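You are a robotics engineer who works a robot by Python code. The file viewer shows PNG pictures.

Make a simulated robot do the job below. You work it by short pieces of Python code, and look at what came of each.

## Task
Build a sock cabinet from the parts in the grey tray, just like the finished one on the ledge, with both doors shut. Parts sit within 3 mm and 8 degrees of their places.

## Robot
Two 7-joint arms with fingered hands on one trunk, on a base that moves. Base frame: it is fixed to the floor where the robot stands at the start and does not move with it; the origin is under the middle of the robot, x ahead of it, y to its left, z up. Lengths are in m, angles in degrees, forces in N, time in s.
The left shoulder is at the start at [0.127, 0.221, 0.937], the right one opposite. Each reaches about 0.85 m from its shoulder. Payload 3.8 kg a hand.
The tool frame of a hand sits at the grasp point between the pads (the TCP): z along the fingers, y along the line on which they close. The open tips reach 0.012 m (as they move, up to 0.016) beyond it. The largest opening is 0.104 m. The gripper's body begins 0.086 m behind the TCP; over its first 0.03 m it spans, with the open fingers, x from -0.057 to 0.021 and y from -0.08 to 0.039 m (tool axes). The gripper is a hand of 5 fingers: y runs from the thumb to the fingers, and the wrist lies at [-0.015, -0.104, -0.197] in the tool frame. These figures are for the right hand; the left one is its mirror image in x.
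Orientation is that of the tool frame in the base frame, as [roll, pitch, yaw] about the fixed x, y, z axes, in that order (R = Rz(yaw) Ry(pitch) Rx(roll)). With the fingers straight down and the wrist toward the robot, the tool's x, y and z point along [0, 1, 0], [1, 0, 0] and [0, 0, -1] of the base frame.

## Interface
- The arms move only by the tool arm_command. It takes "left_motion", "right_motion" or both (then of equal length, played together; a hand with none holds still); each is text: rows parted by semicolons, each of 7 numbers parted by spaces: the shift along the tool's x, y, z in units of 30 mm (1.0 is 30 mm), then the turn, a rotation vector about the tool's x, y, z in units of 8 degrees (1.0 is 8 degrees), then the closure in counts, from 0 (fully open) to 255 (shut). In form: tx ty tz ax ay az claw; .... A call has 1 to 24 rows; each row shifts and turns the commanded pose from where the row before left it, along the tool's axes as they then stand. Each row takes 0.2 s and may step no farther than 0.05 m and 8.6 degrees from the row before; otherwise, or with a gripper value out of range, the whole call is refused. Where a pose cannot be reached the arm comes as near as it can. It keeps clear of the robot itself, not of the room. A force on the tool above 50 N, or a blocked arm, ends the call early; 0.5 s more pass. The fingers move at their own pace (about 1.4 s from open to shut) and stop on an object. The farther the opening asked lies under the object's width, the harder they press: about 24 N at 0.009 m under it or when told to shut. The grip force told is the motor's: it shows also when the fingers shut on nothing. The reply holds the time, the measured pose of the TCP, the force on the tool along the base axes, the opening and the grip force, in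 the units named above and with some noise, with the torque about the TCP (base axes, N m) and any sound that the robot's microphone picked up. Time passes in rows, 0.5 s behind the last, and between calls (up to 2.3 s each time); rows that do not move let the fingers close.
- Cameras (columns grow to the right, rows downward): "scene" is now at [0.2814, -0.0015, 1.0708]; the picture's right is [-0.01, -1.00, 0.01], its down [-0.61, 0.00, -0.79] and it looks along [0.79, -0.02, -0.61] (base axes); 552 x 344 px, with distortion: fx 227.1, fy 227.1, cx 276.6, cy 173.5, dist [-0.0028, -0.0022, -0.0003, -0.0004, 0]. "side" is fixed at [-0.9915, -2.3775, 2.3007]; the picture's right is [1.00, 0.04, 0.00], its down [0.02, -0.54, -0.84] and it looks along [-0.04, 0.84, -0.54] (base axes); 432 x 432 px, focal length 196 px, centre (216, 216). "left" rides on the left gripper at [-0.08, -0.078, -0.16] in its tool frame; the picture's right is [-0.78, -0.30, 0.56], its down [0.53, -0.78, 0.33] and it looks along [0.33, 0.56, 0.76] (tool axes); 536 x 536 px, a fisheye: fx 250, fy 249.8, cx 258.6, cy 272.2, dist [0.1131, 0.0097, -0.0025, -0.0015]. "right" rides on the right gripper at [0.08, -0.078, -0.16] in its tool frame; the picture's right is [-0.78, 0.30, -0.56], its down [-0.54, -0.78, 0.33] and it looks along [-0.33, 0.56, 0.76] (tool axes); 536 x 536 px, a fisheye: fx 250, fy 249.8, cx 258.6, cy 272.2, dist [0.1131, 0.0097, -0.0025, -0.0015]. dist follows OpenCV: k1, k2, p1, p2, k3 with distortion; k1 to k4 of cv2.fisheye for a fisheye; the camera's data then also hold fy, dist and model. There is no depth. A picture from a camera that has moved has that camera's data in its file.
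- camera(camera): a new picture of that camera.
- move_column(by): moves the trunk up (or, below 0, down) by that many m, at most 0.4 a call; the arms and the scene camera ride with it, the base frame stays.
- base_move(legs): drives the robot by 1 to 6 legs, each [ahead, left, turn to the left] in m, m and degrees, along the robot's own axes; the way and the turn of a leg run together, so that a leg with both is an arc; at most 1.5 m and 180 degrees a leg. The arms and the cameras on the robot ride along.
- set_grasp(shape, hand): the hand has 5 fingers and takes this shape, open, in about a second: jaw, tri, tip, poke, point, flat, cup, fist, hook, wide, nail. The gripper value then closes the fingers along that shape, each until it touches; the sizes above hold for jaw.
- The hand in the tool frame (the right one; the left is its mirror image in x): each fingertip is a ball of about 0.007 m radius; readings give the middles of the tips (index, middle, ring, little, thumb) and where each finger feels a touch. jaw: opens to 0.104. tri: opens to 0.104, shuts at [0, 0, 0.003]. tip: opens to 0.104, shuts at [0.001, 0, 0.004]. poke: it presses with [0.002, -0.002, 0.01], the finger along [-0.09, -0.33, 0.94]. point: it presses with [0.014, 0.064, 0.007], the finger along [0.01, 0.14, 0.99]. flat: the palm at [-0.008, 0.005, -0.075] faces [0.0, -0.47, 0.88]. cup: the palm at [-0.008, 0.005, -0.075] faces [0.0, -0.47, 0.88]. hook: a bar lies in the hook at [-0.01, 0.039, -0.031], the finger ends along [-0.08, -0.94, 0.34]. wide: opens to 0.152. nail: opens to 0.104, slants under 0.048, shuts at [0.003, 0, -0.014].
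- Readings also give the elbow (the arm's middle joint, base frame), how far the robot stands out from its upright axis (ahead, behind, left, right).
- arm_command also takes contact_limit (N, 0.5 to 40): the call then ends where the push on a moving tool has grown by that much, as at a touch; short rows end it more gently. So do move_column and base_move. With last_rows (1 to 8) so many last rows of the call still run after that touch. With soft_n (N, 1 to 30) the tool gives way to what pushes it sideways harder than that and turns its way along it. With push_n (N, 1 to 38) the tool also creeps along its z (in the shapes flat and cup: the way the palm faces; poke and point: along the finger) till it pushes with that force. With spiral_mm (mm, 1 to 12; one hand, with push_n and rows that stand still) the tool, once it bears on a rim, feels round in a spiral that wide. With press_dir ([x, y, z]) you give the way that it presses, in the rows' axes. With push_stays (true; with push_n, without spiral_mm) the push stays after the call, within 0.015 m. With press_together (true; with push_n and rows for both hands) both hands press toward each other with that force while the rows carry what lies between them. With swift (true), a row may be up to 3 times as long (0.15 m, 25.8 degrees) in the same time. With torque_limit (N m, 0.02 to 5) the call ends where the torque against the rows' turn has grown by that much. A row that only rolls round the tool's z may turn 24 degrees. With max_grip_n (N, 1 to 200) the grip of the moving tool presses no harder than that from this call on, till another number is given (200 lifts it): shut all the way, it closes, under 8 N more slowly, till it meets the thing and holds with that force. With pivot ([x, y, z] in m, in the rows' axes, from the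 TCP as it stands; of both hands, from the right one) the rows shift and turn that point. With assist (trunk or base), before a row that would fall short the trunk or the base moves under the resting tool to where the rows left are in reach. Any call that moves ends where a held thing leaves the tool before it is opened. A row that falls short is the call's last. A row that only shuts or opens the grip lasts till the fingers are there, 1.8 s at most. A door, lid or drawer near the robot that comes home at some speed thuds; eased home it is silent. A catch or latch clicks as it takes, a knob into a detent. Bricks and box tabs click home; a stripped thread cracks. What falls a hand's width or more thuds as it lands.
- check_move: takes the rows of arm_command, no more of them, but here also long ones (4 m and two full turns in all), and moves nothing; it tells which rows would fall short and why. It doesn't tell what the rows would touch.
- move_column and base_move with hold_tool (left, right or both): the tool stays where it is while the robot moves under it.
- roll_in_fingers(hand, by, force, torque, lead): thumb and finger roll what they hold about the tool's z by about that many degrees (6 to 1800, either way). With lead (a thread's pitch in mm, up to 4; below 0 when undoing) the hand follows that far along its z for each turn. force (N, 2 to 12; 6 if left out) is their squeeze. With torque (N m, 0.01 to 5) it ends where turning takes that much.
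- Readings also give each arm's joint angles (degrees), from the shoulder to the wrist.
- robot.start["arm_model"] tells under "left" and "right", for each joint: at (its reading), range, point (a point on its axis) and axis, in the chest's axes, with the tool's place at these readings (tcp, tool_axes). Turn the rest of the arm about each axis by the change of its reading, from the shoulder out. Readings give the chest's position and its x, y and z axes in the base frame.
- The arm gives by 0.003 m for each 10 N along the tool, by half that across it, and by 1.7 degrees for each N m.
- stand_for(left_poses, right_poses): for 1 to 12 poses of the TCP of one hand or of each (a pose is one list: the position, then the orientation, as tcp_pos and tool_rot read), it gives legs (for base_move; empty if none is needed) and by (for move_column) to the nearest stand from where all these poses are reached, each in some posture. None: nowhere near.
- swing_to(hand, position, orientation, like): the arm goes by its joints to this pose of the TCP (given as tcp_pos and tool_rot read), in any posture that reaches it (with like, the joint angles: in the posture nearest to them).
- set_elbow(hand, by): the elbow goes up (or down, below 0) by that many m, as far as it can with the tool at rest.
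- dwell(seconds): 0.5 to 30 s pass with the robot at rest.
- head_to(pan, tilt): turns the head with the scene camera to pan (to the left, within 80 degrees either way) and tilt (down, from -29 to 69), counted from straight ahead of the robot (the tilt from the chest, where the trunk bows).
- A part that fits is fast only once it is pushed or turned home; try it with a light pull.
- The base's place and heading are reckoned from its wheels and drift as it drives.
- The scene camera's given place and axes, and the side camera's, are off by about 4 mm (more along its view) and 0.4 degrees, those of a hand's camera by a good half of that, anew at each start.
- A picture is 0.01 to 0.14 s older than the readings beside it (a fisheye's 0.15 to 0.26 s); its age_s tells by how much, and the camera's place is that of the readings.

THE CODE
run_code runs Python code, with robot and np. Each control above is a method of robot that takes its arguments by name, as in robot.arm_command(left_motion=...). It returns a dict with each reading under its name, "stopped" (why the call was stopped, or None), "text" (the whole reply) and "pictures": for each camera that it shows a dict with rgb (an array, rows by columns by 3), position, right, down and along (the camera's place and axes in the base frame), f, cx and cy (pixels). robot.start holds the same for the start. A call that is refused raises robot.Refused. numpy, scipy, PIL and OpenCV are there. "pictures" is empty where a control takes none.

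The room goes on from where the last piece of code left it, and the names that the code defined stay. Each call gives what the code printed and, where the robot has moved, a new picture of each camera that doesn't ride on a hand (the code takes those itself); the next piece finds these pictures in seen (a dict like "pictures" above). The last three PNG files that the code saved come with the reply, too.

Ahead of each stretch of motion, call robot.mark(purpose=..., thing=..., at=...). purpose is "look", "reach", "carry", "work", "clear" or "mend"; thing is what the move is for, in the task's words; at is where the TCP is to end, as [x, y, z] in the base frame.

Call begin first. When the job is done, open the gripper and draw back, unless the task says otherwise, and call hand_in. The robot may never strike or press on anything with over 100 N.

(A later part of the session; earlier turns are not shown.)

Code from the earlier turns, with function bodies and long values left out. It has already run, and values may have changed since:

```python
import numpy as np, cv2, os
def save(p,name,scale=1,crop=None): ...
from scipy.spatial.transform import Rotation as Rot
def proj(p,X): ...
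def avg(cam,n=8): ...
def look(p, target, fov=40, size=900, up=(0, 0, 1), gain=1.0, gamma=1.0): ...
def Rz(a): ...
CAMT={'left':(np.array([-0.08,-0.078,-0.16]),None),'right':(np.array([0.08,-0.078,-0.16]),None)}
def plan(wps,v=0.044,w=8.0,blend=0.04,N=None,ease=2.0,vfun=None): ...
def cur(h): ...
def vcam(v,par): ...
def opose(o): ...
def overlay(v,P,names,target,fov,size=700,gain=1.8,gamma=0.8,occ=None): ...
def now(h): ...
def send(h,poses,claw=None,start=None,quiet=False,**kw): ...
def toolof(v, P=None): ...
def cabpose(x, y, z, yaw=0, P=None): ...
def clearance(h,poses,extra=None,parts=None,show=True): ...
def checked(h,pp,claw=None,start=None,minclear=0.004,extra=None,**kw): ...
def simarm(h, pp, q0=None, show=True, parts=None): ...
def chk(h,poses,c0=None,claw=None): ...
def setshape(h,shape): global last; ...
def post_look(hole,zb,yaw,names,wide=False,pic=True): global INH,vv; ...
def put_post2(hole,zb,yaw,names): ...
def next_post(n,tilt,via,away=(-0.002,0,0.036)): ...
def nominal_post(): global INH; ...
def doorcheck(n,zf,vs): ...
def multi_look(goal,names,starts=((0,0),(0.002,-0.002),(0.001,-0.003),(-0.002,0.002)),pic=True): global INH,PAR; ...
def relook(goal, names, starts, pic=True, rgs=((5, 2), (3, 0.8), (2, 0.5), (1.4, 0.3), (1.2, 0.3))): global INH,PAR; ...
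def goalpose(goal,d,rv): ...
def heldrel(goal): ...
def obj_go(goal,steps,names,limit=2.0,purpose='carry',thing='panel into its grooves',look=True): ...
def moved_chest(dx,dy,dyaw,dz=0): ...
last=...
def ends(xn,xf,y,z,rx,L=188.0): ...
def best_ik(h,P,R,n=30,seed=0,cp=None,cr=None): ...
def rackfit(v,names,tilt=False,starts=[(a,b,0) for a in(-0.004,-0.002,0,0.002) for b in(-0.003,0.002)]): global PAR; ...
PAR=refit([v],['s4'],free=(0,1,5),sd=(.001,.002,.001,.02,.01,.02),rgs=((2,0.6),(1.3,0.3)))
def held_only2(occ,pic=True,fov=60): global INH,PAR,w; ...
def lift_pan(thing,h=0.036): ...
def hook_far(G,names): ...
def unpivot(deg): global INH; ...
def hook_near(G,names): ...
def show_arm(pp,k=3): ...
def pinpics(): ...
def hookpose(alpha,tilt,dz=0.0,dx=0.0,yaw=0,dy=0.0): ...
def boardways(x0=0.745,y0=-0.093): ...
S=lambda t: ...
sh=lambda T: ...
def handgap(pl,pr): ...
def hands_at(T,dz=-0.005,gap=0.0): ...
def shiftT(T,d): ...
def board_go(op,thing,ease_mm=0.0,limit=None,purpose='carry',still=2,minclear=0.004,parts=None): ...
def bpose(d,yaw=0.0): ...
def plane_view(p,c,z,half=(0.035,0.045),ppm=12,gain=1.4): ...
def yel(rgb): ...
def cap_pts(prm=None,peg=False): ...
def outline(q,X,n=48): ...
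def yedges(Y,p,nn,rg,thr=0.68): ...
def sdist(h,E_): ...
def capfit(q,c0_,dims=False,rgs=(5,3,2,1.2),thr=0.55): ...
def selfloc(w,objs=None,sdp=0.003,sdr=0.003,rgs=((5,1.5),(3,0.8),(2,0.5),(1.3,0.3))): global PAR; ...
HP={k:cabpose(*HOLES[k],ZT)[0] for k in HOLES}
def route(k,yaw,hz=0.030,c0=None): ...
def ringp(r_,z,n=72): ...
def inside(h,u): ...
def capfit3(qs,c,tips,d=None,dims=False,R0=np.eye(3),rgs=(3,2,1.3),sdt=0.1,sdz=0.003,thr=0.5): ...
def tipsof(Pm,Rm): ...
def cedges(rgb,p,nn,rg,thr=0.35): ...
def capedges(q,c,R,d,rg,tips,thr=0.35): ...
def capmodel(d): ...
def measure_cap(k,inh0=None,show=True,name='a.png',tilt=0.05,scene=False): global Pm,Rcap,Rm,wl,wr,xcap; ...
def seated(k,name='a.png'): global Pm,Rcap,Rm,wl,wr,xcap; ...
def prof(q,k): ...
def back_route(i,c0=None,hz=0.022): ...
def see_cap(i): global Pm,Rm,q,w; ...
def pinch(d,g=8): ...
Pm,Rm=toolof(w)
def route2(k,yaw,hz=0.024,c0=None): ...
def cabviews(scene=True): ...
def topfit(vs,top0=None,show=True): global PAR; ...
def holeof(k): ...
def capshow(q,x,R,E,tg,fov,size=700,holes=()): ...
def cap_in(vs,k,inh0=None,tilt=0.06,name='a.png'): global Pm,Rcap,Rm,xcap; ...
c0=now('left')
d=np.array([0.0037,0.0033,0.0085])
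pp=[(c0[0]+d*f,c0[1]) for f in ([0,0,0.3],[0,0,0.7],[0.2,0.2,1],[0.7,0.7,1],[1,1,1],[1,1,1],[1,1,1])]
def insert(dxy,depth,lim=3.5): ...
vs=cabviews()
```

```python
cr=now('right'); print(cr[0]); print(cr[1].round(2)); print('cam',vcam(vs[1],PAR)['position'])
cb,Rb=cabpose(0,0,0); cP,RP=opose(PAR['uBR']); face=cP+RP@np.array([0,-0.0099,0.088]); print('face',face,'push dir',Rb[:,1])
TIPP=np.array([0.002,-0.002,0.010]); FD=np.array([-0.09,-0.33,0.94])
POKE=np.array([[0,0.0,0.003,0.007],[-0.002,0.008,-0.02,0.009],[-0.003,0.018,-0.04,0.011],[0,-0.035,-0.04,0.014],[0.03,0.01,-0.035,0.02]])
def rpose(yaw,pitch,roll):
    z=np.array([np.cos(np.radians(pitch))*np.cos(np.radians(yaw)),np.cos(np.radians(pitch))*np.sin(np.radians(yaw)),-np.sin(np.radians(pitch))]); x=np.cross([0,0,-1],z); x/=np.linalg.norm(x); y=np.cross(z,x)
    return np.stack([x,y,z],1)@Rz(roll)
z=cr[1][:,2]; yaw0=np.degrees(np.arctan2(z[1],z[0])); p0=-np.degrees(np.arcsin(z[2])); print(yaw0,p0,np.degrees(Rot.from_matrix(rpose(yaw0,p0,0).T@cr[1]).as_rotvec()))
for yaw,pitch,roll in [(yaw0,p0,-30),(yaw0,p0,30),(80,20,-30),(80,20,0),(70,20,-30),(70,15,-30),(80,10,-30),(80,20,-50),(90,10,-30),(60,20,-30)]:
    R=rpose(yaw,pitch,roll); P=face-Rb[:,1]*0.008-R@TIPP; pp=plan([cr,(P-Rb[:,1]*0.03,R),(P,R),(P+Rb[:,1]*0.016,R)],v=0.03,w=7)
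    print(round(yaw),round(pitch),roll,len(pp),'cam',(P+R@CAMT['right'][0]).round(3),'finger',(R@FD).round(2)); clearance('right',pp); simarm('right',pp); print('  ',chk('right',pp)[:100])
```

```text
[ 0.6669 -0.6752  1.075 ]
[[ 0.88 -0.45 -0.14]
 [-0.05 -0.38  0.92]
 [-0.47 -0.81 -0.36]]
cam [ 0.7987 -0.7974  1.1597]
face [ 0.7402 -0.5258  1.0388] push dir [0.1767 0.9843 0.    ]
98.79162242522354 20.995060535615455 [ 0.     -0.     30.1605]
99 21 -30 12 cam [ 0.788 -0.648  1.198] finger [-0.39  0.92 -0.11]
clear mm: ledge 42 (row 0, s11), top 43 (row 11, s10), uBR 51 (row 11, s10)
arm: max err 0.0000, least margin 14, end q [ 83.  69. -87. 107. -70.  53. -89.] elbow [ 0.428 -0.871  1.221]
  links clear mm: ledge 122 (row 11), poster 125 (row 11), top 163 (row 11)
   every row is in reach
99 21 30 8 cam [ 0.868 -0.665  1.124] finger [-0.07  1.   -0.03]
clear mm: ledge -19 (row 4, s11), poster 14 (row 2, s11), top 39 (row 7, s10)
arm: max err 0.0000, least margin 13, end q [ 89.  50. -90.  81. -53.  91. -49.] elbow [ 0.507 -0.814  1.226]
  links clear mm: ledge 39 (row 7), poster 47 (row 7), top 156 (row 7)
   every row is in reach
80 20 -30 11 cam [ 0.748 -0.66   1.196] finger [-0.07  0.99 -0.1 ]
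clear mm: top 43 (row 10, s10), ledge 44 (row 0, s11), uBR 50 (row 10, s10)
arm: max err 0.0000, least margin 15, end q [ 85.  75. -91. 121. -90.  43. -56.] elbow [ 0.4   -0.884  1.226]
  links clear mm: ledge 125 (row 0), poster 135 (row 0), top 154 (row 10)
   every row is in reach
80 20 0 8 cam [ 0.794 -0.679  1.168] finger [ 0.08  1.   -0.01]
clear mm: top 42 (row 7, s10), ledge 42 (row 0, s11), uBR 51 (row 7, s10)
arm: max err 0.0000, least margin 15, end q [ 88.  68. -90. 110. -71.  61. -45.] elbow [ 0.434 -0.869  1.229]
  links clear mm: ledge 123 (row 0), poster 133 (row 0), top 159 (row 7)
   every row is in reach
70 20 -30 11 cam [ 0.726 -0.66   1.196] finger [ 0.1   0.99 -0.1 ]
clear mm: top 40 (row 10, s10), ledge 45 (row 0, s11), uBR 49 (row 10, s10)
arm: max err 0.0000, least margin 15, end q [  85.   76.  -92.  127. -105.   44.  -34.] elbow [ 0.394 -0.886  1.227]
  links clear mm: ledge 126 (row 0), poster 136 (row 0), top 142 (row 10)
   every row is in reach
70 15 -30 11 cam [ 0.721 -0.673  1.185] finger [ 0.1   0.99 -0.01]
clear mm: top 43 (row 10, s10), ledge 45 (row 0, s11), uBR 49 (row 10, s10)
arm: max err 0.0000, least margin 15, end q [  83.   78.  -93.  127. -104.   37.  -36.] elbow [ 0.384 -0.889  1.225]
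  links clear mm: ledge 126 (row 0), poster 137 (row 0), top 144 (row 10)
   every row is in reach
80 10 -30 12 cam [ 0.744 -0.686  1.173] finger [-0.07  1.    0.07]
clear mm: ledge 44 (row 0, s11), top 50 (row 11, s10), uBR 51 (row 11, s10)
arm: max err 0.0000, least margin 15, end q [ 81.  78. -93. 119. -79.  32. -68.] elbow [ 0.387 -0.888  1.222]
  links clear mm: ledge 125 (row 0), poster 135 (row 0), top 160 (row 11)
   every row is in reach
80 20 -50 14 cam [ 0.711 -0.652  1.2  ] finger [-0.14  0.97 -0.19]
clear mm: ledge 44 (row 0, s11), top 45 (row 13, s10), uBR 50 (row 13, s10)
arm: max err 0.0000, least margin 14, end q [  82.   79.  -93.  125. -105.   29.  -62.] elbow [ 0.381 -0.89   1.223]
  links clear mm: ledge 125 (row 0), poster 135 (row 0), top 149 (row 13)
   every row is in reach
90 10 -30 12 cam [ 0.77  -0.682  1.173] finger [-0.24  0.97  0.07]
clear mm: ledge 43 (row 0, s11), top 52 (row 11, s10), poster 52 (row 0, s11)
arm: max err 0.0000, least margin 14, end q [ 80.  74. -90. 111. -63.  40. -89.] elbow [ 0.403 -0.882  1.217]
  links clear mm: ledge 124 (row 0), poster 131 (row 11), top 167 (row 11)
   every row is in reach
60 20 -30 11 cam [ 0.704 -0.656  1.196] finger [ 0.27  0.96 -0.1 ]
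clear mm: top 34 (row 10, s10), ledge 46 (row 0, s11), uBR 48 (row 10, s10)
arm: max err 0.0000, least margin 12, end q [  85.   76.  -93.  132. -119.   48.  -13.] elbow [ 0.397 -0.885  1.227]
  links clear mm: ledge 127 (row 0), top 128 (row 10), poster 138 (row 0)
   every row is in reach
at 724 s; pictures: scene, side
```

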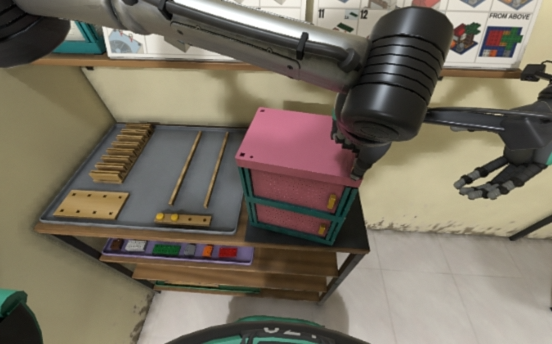

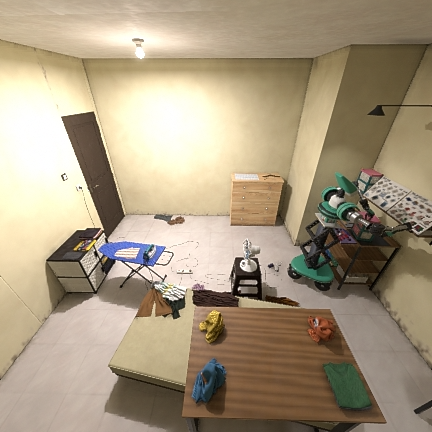

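```python
robot.mark(purpose='mend',thing='back right upper post',at=list(face))
setshape('right','poke'); print(last['right_fingertips'])
cr=now('right'); Rk=rpose(82,20,0); P=face-Rb[:,1]*0.010-Rk@TIPP
pp=plan([cr,(P-Rb[:,1]*0.035,Rk),(P,Rk)],v=0.03,w=6,blend=0.02,vfun=lambda p:0.008+0.5*np.linalg.norm(p-P)); pp+=[pp[-1]]*2
r=checked('right',pp,0,start=cr,minclear=0.02)
print(last['right_fingertips'],last['left_ft_force'])
vs=cabviews(); topfit(vs,show=True); qr=vcam(vs[1],PAR); Pr,Rr=toolof(vs[1]); ft=Pr+Rr@np.array(last['right_fingertips'][0]); cP,RP=opose(PAR['uBR'])
print('ball in post frame mm',(RP.T@(ft-cP)*1000).round(1),'real-now',((Pr-now('right')[0])*1000).round(1))
V=look(qr,cabpose(0.064,-0.11,0.22)[0],36,1000,gain=2,gamma=0.8); u=proj(V,ft[None])[0]; cv2.circle(V['rgb'],tuple(u.astype(int)),int(0.007*V['f']/np.linalg.norm(ft-V['position'])),(0,255,0),1); save(V['rgb'],'a.png')
save(overlay(vs[1],PAR,['top','uBR','uFR','uBL','mid'],cabpose(0.02,-0.07,0.21)[0],60,1100,occ=vs[1]['occ']),'b.png')
```

```text
[[0.0023, 0.0038, 0.0039], [-0.0086, -0.0039, -0.0444], [-0.0246, -0.0068, -0.0484], [-0.0379, -0.008, -0.0556], [0.0113, -0.0008, -0.0389]]
clear mm: ledge 42 (row 0, s11), poster 51 (row 0, s11), top 60 (row 8, s10)
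t=728.3 stopped=None
R pos [0.7351, -0.5463, 1.0399] rot [-109.9, 0.1, -7.8] F [-0.5, 0.0, -0.8] T [0.03, 0.02, 0.02] w 0.0 gf 0.0 q [85.2, 69.8, -86.8, 108.2, -68.9, 63.9, -50.3] elbow [0.4237, -0.8716, 1.2277]
left_mean force: [-0.15, -0.27, 0.27]
left_touch: [[-0.0021, 0.0075, 0.0038], -, -, -, [-0.0008, -0.0097, 0.0026]]
right_mean force: [-0.13, 0.29, -0.19]
right joints allow a turn about the tool's z of: [270.0, -80.0]
stops so far: 2
  err mm [ 0.1 -1.  -0.4] deg [0.11 0.09 0.2 ]
[[0.0038, 0.0007, 0.0027], [-0.0093, -0.0035, -0.0469], [-0.0248, -0.0075, -0.0554], [-0.0381, -0.0079, -0.0611], [0.0062, -0.0029, -0.0411]] [-1.1, 0.7, 0.3]
top off mm [-0.8  2.1  5.1] rot [-1.58 -1.77  0.62] sd [0.3 0.3 0.5 1.4 1.7 1.8]
mid off mm [ 0.1 -0.4  0. ] 0.05
FL gap 0.3 hole-peg (cab axes) [-0.8  0. ] peg off [-0.6  1. ] sd [1.56 2.62]
FR gap 5.9 hole-peg (cab axes) [0.2 0.3] peg off [0.4 0.8] sd [0.49 0.55]
BL gap 4.3 hole-peg (cab axes) [-1.5  2.5] peg off [0. 0.] sd [3. 3.]
BR gap 9.8 hole-peg (cab axes) [-0.3  4.6] peg off [ 0.9 -2.1] sd [0.72 0.48]
  view left [ 0.8 -0.3 -1.  -1.  -1.1  1.5] [('base', 7, 0.18), ('pFR', 20, 0.2), ('mid', 22, 0.05), ('top', 107, 0.13), ('uFR', 25, 0.12)]
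  view right [-1.   1.2  1.2  0.6  0.2  1. ] [('base', 25, 0.16), ('pBR', 60, 0.1), ('mid', 18, 0.13), ('top', 194, 0.11), ('uBR', 115, 0.15), ('uFR', 18, 0.11)]
  view scene [-0.3  0.4  0.6  0.1  0.3  0.1] [('base', 41, 0.11), ('pFR', 35, 0.18), ('pFL', 20, 0.27), ('mid', 44, 0.18), ('top', 127, 0.07), ('uFR', 55, 0.3), ('uFL', 36, 0.1)]
ball in post frame mm [  2.4 -27.3  87.6] real-now [-0.2  0.4 -0.5]
at 728 s; pictures: scene, side, a.png, b.png
```

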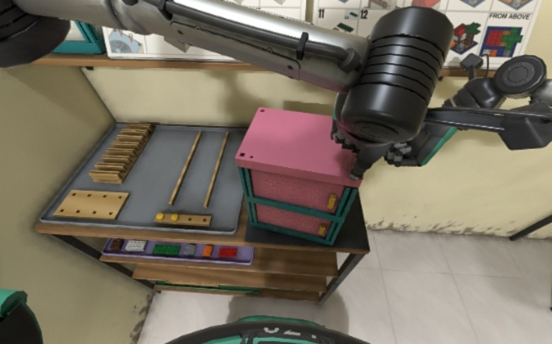

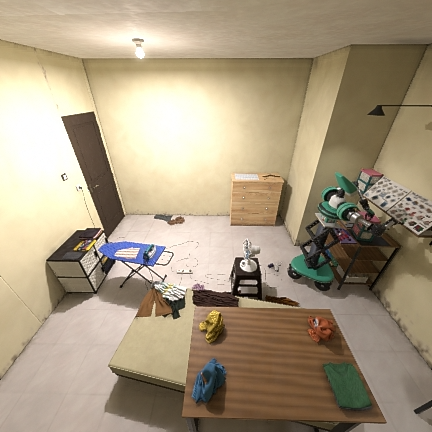

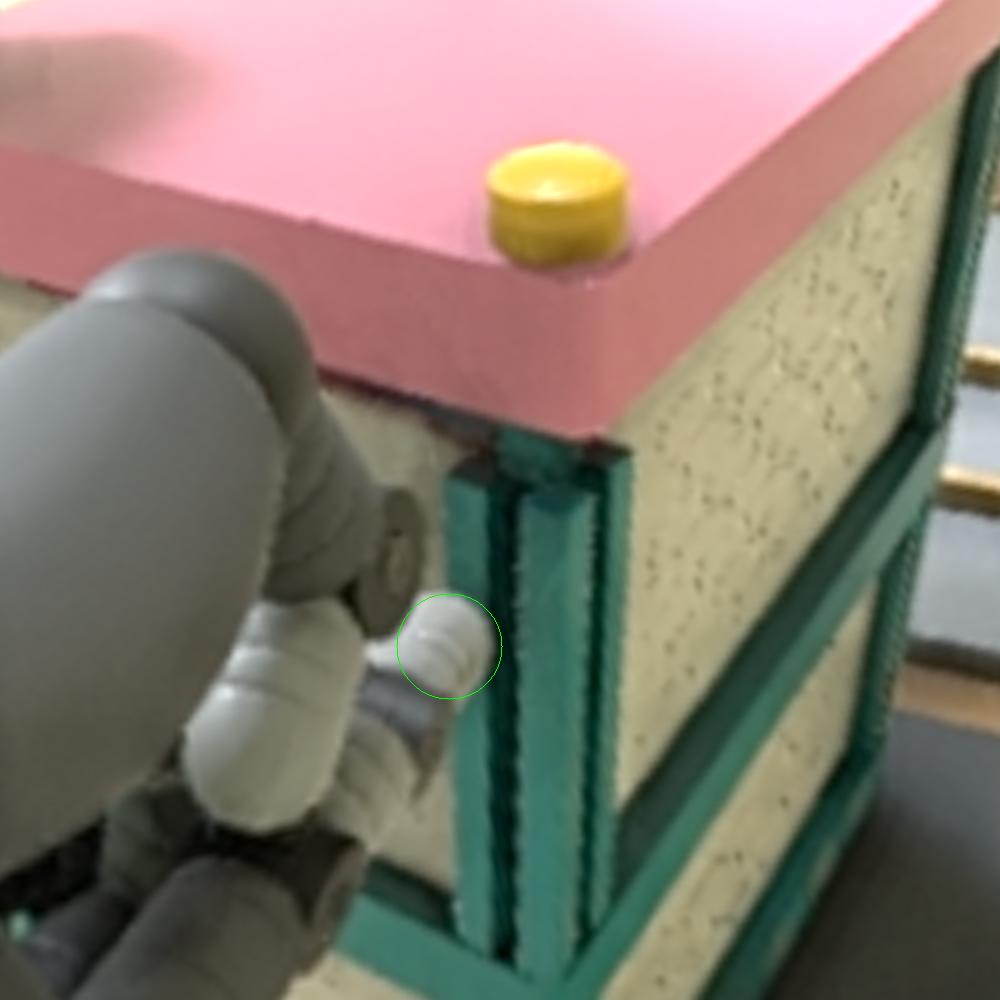

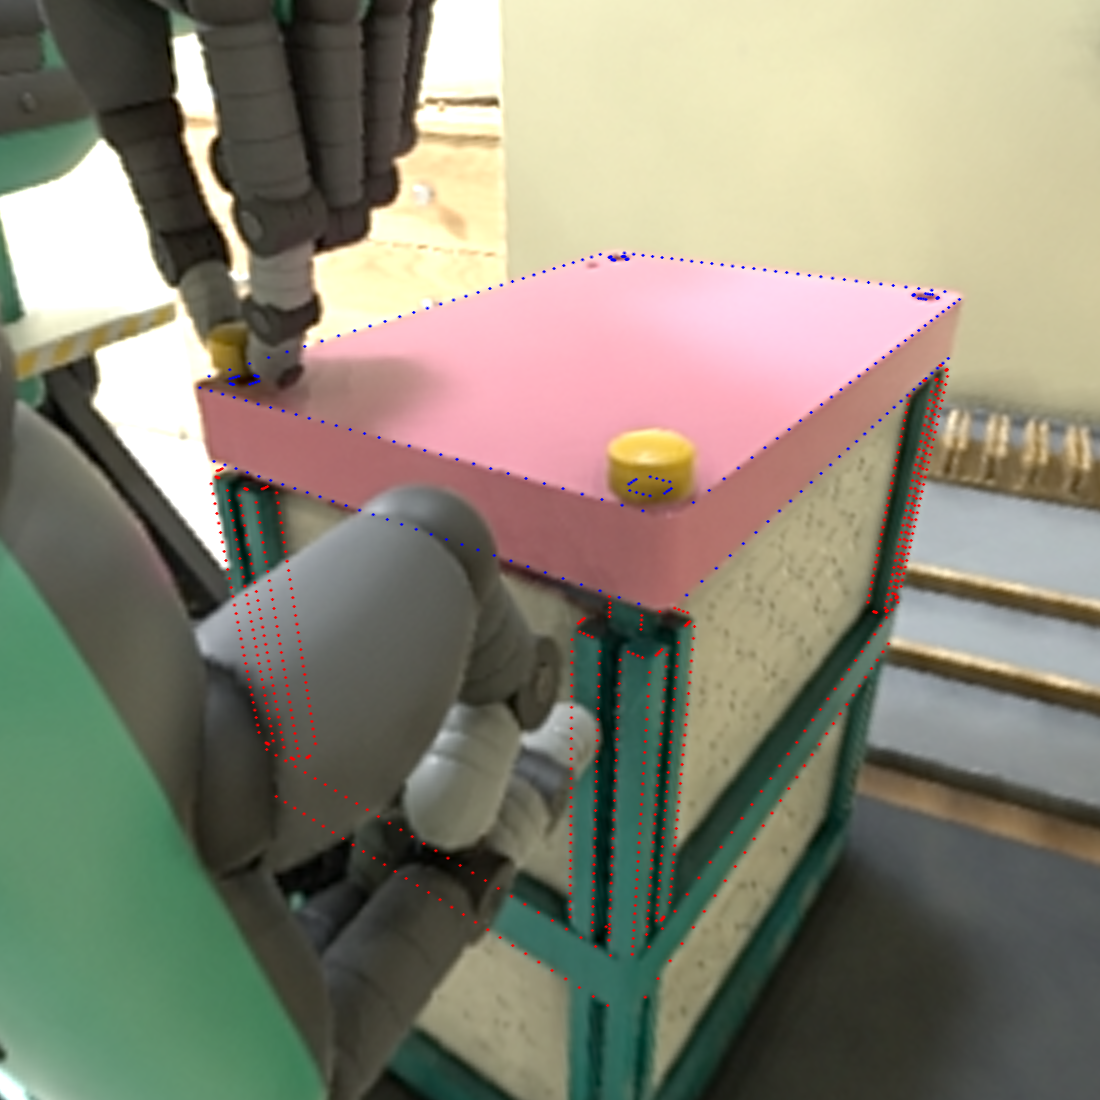

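```python
def rpush(dx,dy,lim=2.5,n=None,dz=0):
    cr=now('right'); n=n or max(3,int(abs(dy)/0.0018)+1); fr=np.linspace(0,1,n+1)[1:]
    pp=[(cr[0]+Rb@np.array([dx*min(1,f*2.5),dy*f,dz*f]),cr[1]) for f in fr]; pp+=[pp[-1]]*2
    send('right',pp,0,start=cr,contact_limit=lim)
def rlook():
    global vs,qr,Pr,Rr
    vs=cabviews(); topfit(vs,show=False); qr=vcam(vs[1],PAR); Pr,Rr=toolof(vs[1]); ft=Pr+Rr@np.array(last['right_fingertips'][0]); cP,RP=opose(PAR['uBR'])
    print('ball in post frame mm',(RP.T@(ft-cP)*1000).round(1),'real-now',((Pr-now('right')[0])*1000).round(1))
    save(overlay(vs[1],PAR,['top','uBR','uFR','uBL','mid'],cabpose(0.02,-0.07,0.21)[0],60,1100,occ=vs[1]['occ']),'b.png')
rpush(-0.0022,0.0145); rlook()
```

```text
t=730.7 stopped=None
R pos [0.7359, -0.5305, 1.0388] rot [-109.8, 0.1, -7.8] F [0.2, -0.4, 0.0] T [0.01, 0.02, 0.0] w 0.0 gf 0.1 q [85.2, 68.0, -86.7, 108.6, -70.1, 63.2, -47.9] elbow [0.4333, -0.8687, 1.2264]
left_mean force: [0.04, 0.28, 0.04]
left_touch: [[-0.0017, 0.0074, 0.0057], -, -, -, [-0.0005, -0.0084, 0.0033]]
right_mean force: [0.61, -0.95, -0.36]
right_touch: [[0.0025, -0.002, 0.0097], -, -, -, -]
right joints allow a turn about the tool's z of: [360.0, -230.0]
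stops so far: 2
  err mm [ 0.1 -0.4 -1.4] deg [0.27 0.09 0.2 ]
top off mm [-0.8  2.1  4.9] rot [-1.42 -1.95  0.83] sd [0.3 0.3 0.5 1.4 1.7 1.7]
mid off mm [-0.  -0.3  0. ] 0.07
FL gap 0.3 hole-peg (cab axes) [-1.  -0.2] peg off [-0.7  1.1] sd [1.55 2.62]
FR gap 5.2 hole-peg (cab axes) [0.3 0.2] peg off [0.7 0.8] sd [0.48 0.64]
BL gap 4.6 hole-peg (cab axes) [-1.9  2.8] peg off [0. 0.] sd [3. 3.]
BR gap 9.6 hole-peg (cab axes) [-0.3  2.7] peg off [1.3 0.2] sd [0.61 0.42]
ball in post frame mm [ -0.4 -14.4  87.2] real-now [ 0.2  0.3 -1.5]
at 731 s; pictures: scene, side, b.png
```

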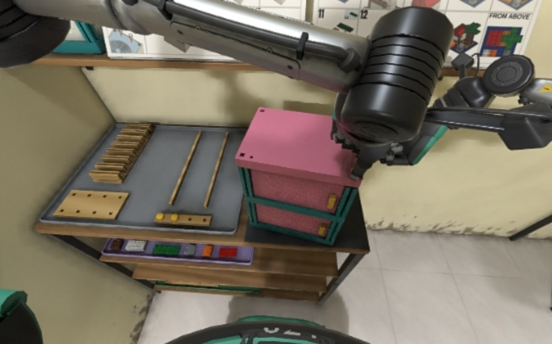

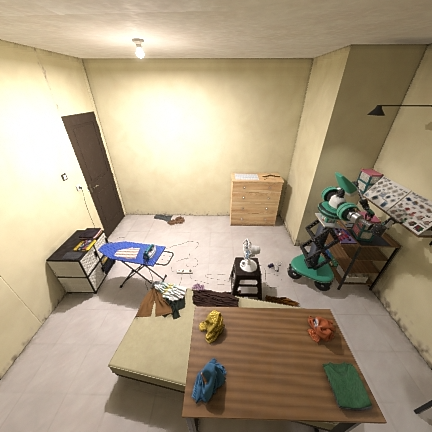

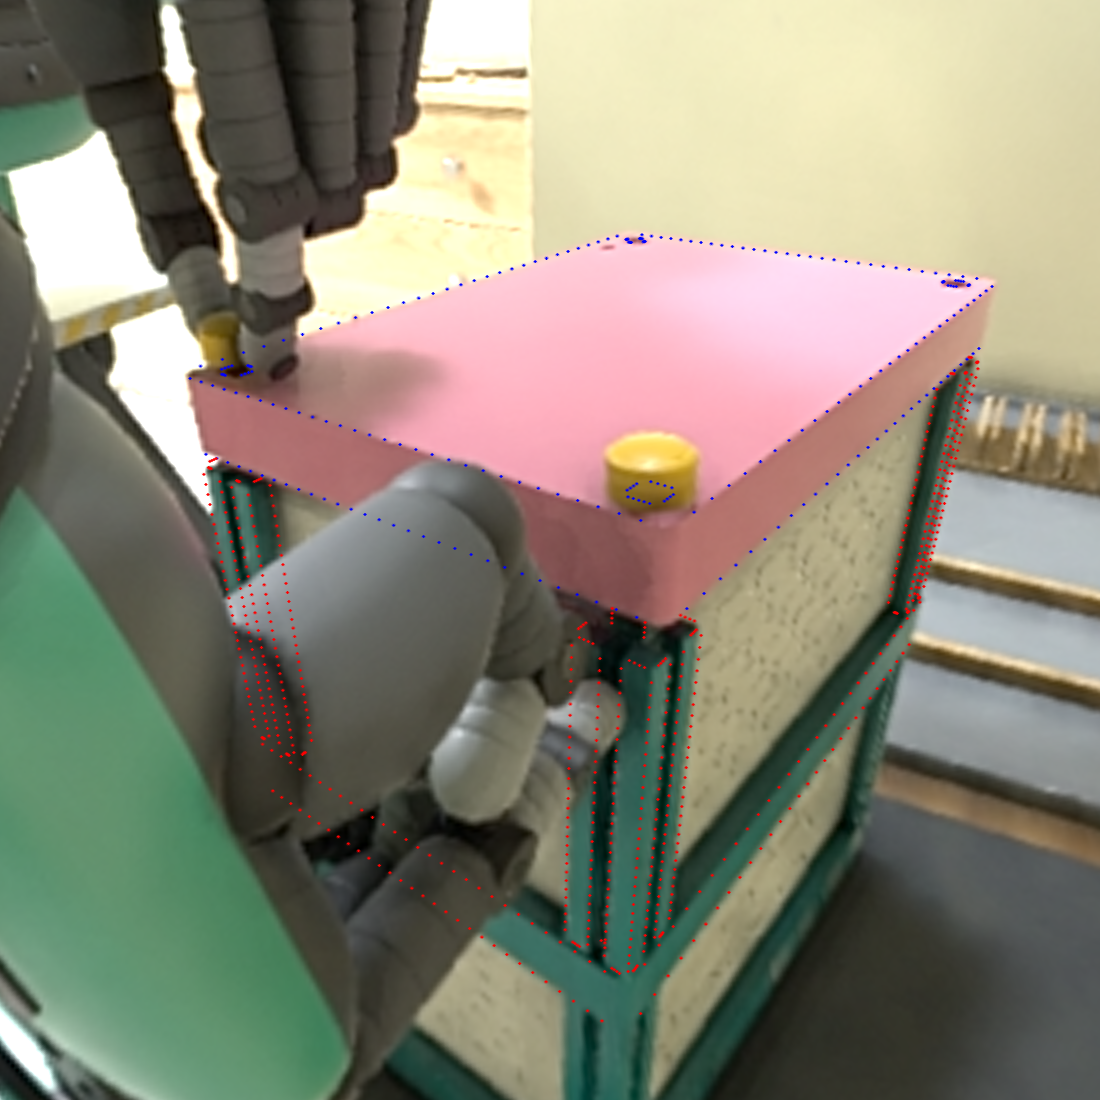

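```python
rpush(0,0.0025,n=4); rlook()
```

```text
t=732.7 stopped=None
R pos [0.737, -0.5288, 1.0407] rot [-109.8, 0.1, -7.9] F [0.4, -2.4, 0.3] T [-0.04, -0.01, 0.01] w 0.0 gf 0.1 q [85.2, 67.7, -86.7, 108.6, -70.2, 63.2, -47.5] elbow [0.4342, -0.8677, 1.224]
left_mean force: [0.24, 0.16, -0.08]
left_touch: [[-0.002, 0.0072, 0.0039], -, -, -, [-0.0032, -0.0091, 0.0032]]
right_mean force: [-0.17, -1.69, 0.09]
right_touch: [[0.0006, 0.0031, 0.0101], -, -, -, -]
right joints allow a turn about the tool's z of: [270.0, -230.0]
stops so far: 2
  err mm [ 0.5 -1.1 -0.1] deg [0.18 0.08 0.12]
top off mm [-0.7  1.7  0.2] rot [ 0.02 -0.06  0.42] sd [0.3 0.3 0.5 1.4 1.7 1.8]
mid off mm [-0.2  0.7  0. ] 0.1
FL gap 0.2 hole-peg (cab axes) [-0.7 -0. ] peg off [-0.7  1.2] sd [1.61 2.63]
FR gap 0.1 hole-peg (cab axes) [0.1 0.4] peg off [-0.   0.8] sd [0.46 0.53]
BL gap 0.3 hole-peg (cab axes) [-1.4  2.1] peg off [0. 0.] sd [3. 3.]
BR gap 0.2 hole-peg (cab axes) [-1.4  1.9] peg off [1.4 0.2] sd [2.23 1.3 ]
ball in post frame mm [ -2.5 -13.3  87.2] real-now [-0.6 -0.2 -0.6]
at 733 s; pictures: scene, side, b.png
```

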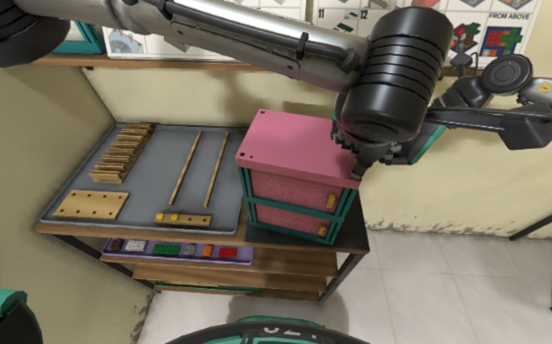

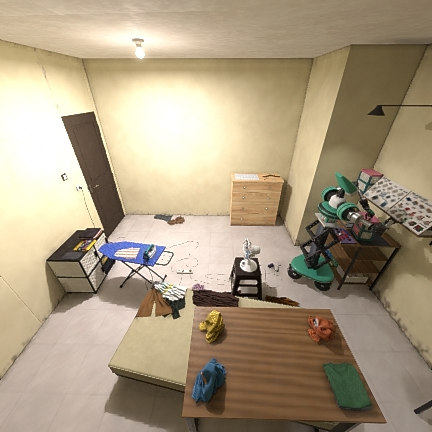

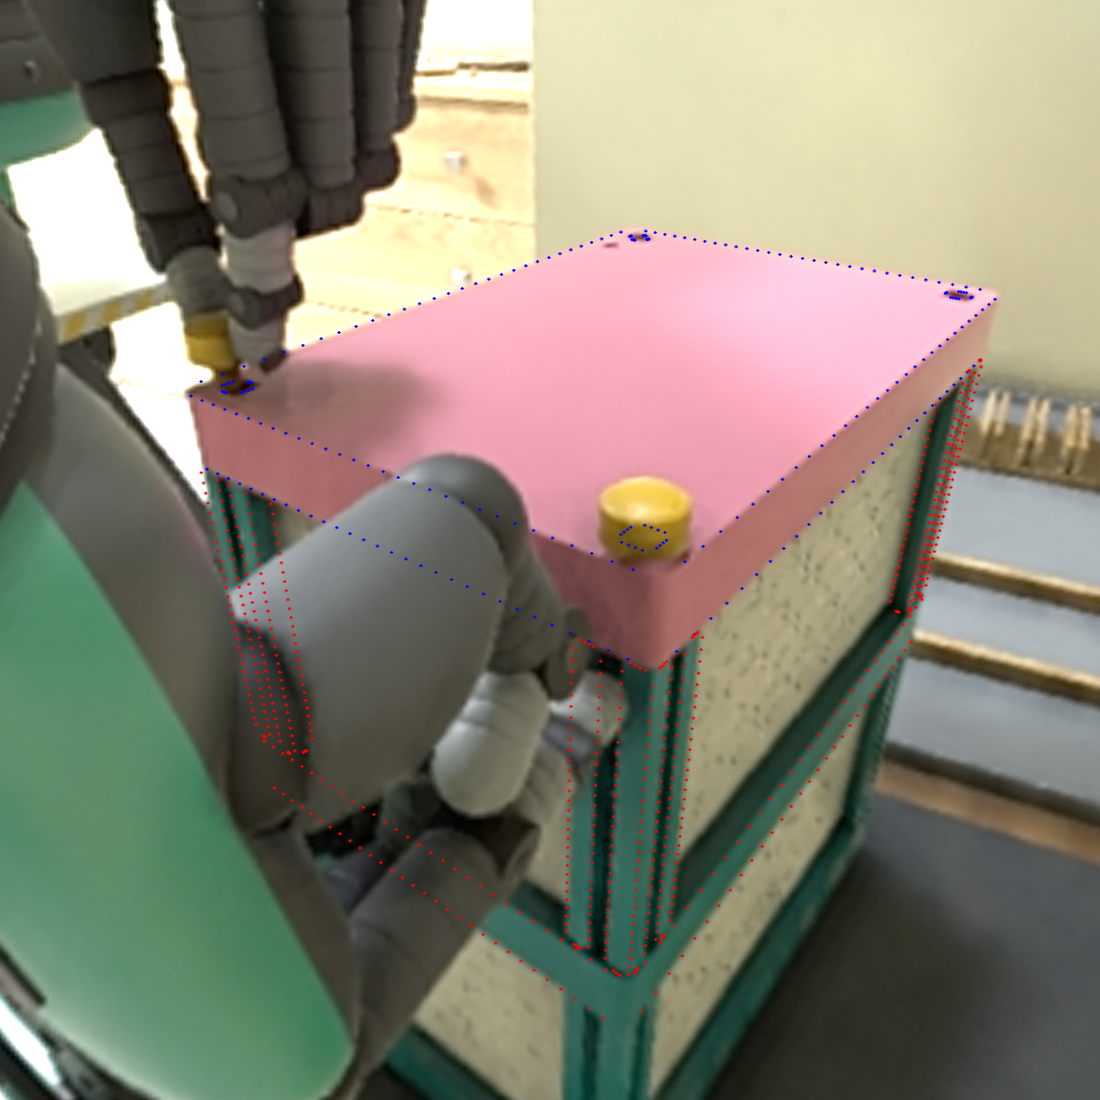

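```python
cr=now('right'); tg=cr[0]-Rb[:,1]*0.095+[0.004,0,0.0]
robot.mark(purpose='clear',thing='back right upper post',at=list(tg))
pp=plan([cr,(tg,cr[1])],v=0.025,vfun=lambda p:0.003+0.8*np.linalg.norm(p-cr[0])); pp+=[pp[-1]]*2
r=checked('right',pp,0,start=cr,minclear=0.02)
vs=cabviews(); topfit(vs,show=True); e=cap_in(vs,'FR',tilt=0.03,name='a.png'); print('cur-now',(cur('left')[0]-now('left')[0])*1000, 'real-now',(Pm-now('left')[0])*1000)
save(overlay(vs[1],PAR,['top','uBR','uFR','uBL','mid'],cabpose(0.0,-0.05,0.19)[0],55,1100,occ=vs[1]['occ']),'b.png')
```

```text
clear mm: top 45 (row 0, s10), ledge 45 (row 0, s11), uBR 54 (row 0, s10)
t=735.0 stopped=None
R pos [0.722, -0.6212, 1.0433] rot [-109.8, 0.1, -7.9] F [0.4, 0.6, 0.1] T [0.0, -0.02, 0.01] w 0.0 gf 0.1 q [82.8, 78.8, -84.0, 105.6, -64.1, 69.0, -61.8] elbow [0.381, -0.8892, 1.2317]
left_mean force: [0.1, -0.13, -0.13]
left_touch: [[-0.0021, 0.0069, 0.0033], -, -, -, [-0.0007, -0.0079, 0.0034]]
right_mean force: [-0.26, -0.57, -0.33]
right joints allow a turn about the tool's z of: [260.0, -60.0]
stops so far: 2
  err mm [-1.9  0.1  2.8] deg [0.27 0.09 0.14]
top off mm [-0.2  0.6 -0.4] rot [0.06 0.13 0.21] sd [0.3 0.3 0.5 1.6 1.8 1.8]
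mid off mm [ 0.1 -0.7  0. ] 0.09
FL gap -0.1 hole-peg (cab axes) [-1.  -0.1] peg off [0.5 0.4] sd [1.52 2.64]
FR gap -0.4 hole-peg (cab axes) [-0.1  0.1] peg off [0.3 0.3] sd [0.55 0.59]
BL gap -0.4 hole-peg (cab axes) [-0.6  0.8] peg off [0. 0.] sd [3. 3.]
BR gap -0.6 hole-peg (cab axes) [-0.2  0.1] peg off [0.3 0.7] sd [2.44 0.98]
  view left [ 1.  -0.2 -0.6  0.2 -1.4  0.7] [('base', 23, 0.26), ('pFR', 20, 0.13), ('pFL', 5, 0.38), ('mid', 20, 0.05), ('top', 109, 0.17), ('uFR', 22, 0.11)]
  view right [-1.6 -0.2  1.2  0.   1.5  1.1] [('base', 21, 0.15), ('pBL', 7, 0.73), ('pBR', 67, 0.15), ('mid', 24, 0.16), ('top', 181, 0.13), ('uBR', 94, 0.12), ('uFR', 12, 0.22)]
  view scene [-0.2  0.5  0.7  0.3  0.4  0.2] [('base', 43, 0.12), ('pFR', 34, 0.15), ('pFL', 25, 0.39), ('mid', 40, 0.14), ('top', 129, 0.1), ('uFR', 53, 0.27), ('uFL', 43, 0.1)]
hand [ 0.6175 -0.487   1.0903] cap [ 0.6149 -0.4918  1.0821] tilt [0. 0.] in hand [-5.2 -1.4  8.2] tips mid [-0.1 -1.2  3.6] tip-hole mm [-0.6 -1.   1.4] n [[16, 0], [11, 10]]
cur-now [-0.0056  0.6631 -2.4823] real-now [-0.5611 -0.0811 -2.3587]
at 735 s; pictures: scene, side, a.png, b.png
```

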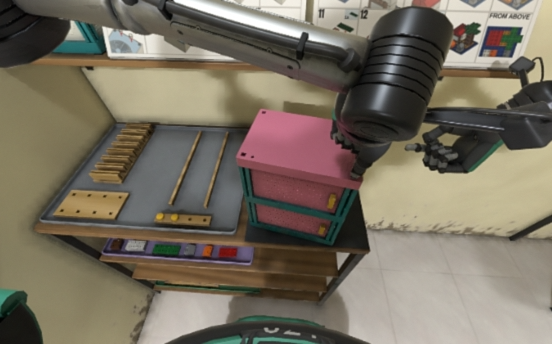

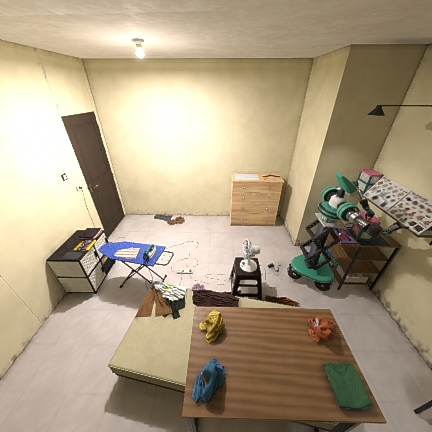

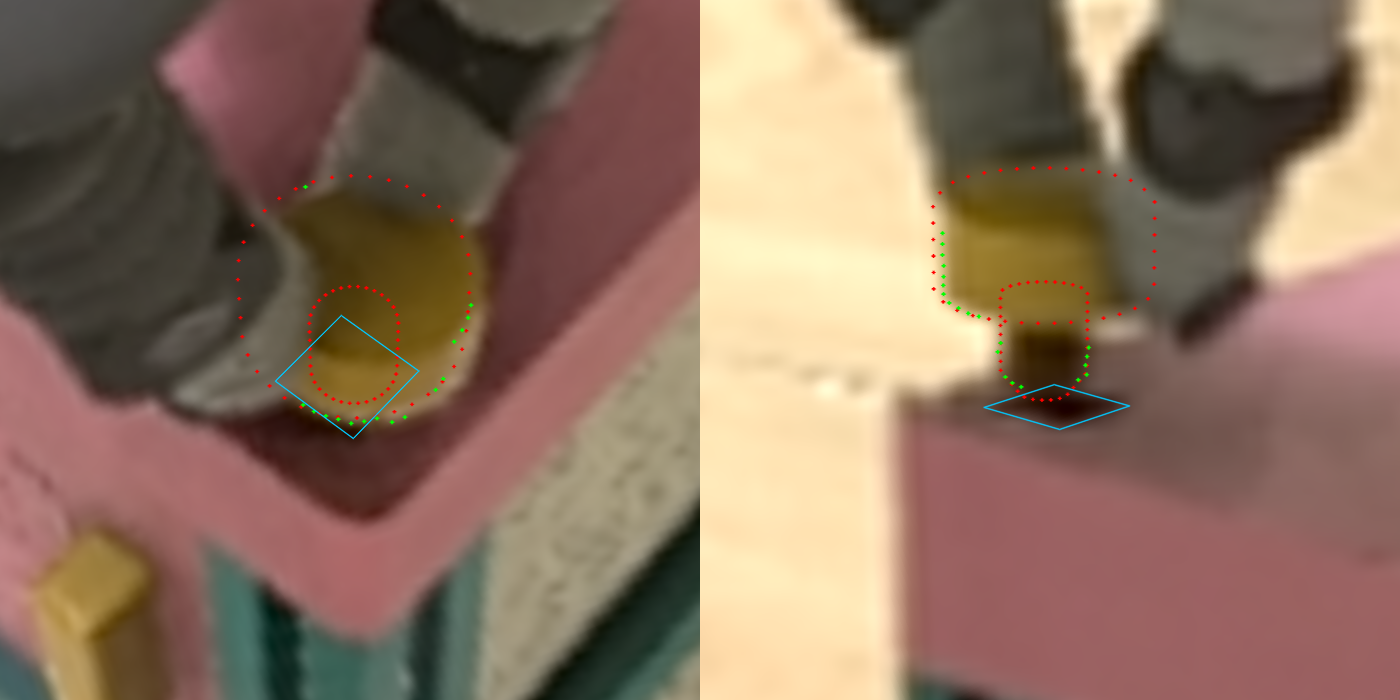

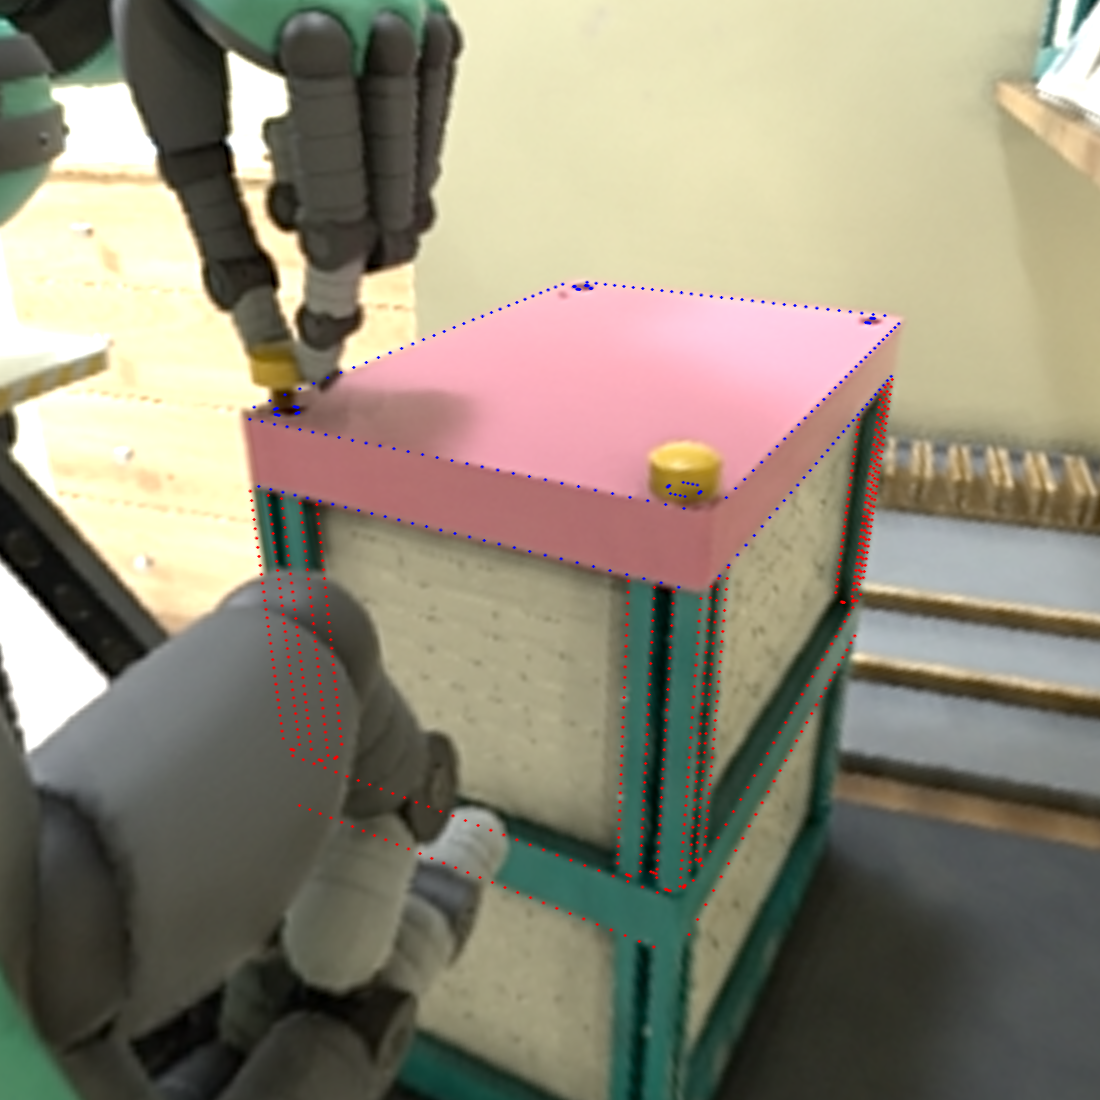

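```python
robot.mark(purpose='carry',thing='second cap',at=list(HP['FR']+[0,0,0.012]))
v0,v1=dict(vs[0]),dict(vs[1]); v0['p']=dict(v0['p'],rgb=avg('left',2)['rgb']); v1['p']=dict(v1['p'],rgb=avg('right',2)['rgb'])
e=cap_in([v0,v1],'FR',inh0=np.array([-0.006,-0.0012,0.0085]),tilt=0.02,name='a.png')
dxy=np.clip(-e[:2],-0.003,0.003); print(dxy)
c0=now('left'); d3=np.r_[dxy,0]
pp=[(c0[0]+d3*f+[0,0,-z],c0[1]) for f,z in ((0.7,0.0002),(1,0.001),(1,0.003),(1,0.005),(1,0.0065),(1,0.008),(1,0.008),(1,0.008))]
send('left',pp,255,start=c0,contact_limit=3,max_grip_n=4)
vs=cabviews(); topfit(vs,show=False); e=cap_in(vs,'FR',inh0=np.array([-0.006,-0.0012,0.0085]),tilt=0.02,name='b.png')
```

```text
hand [ 0.6175 -0.487   1.0903] cap [ 0.6163 -0.4924  1.0798] tilt [0.  0.2] in hand [-5.5  0.2 10.6] tips mid [-0.1 -1.2  3.6] tip-hole mm [ 0.8 -1.7 -1. ] n [[29, 0], [6, 1]]
[-0.0008  0.0017]
t=736.7 stopped=stopped in row 6 (left hand): the force on the tool changed by as much as was asked; the commanded pose now lies on the row's line, as far along as the tool got
L pos [0.6175, -0.4845, 1.0883] rot [179.9, 0.2, 75.2] F [0.9, 0.4, -0.2] T [0.02, -0.01, 0.01] w 0.0058 gf 3.2 q [110.3, 14.6, -94.2, 121.1, 67.0, -83.3, 95.1] elbow [0.5733, -0.1207, 1.326]
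left joints allow a turn about the tool's z of: [230.0, -110.0]
heard: thud
stops so far: 2
stopped in row 6 (left hand): the force on the tool changed by as much as was asked; the commanded pose now lies on the row's line, as far along as the tool got
  err mm [0.2 0.8 3.6] deg [-0.27  0.09  0.13]
top off mm [-0.4  0.4 -0.4] rot [0.02 0.1  0.15] sd [0.3 0.3 0.5 1.5 1.8 1.8]
mid off mm [-0.  -0.8  0. ] 0.06
FL gap -0.2 hole-peg (cab axes) [-1.5 -0.4] peg off [0.9 0.7] sd [1.52 2.66]
FR gap -0.3 hole-peg (cab axes) [-0.1 -0. ] peg off [-0.   0.2] sd [0.61 0.73]
BL gap -0.5 hole-peg (cab axes) [-0.7  0.5] peg off [0. 0.] sd [3. 3.]
BR gap -0.5 hole-peg (cab axes) [-0.2 -0.6] peg off [0.  1.2] sd [2.44 0.98]
hand [ 0.6167 -0.4854  1.0873] cap [ 0.614  -0.4909  1.0788] tilt [0. 0.] in hand [-6.  -1.2  8.5] tips mid [-1.6 -2.4  2.6] tip-hole mm [-1.2 -0.1 -2. ] n [[0, 0], [0, 0]]
at 738 s; pictures: scene, side, a.png, b.png
```

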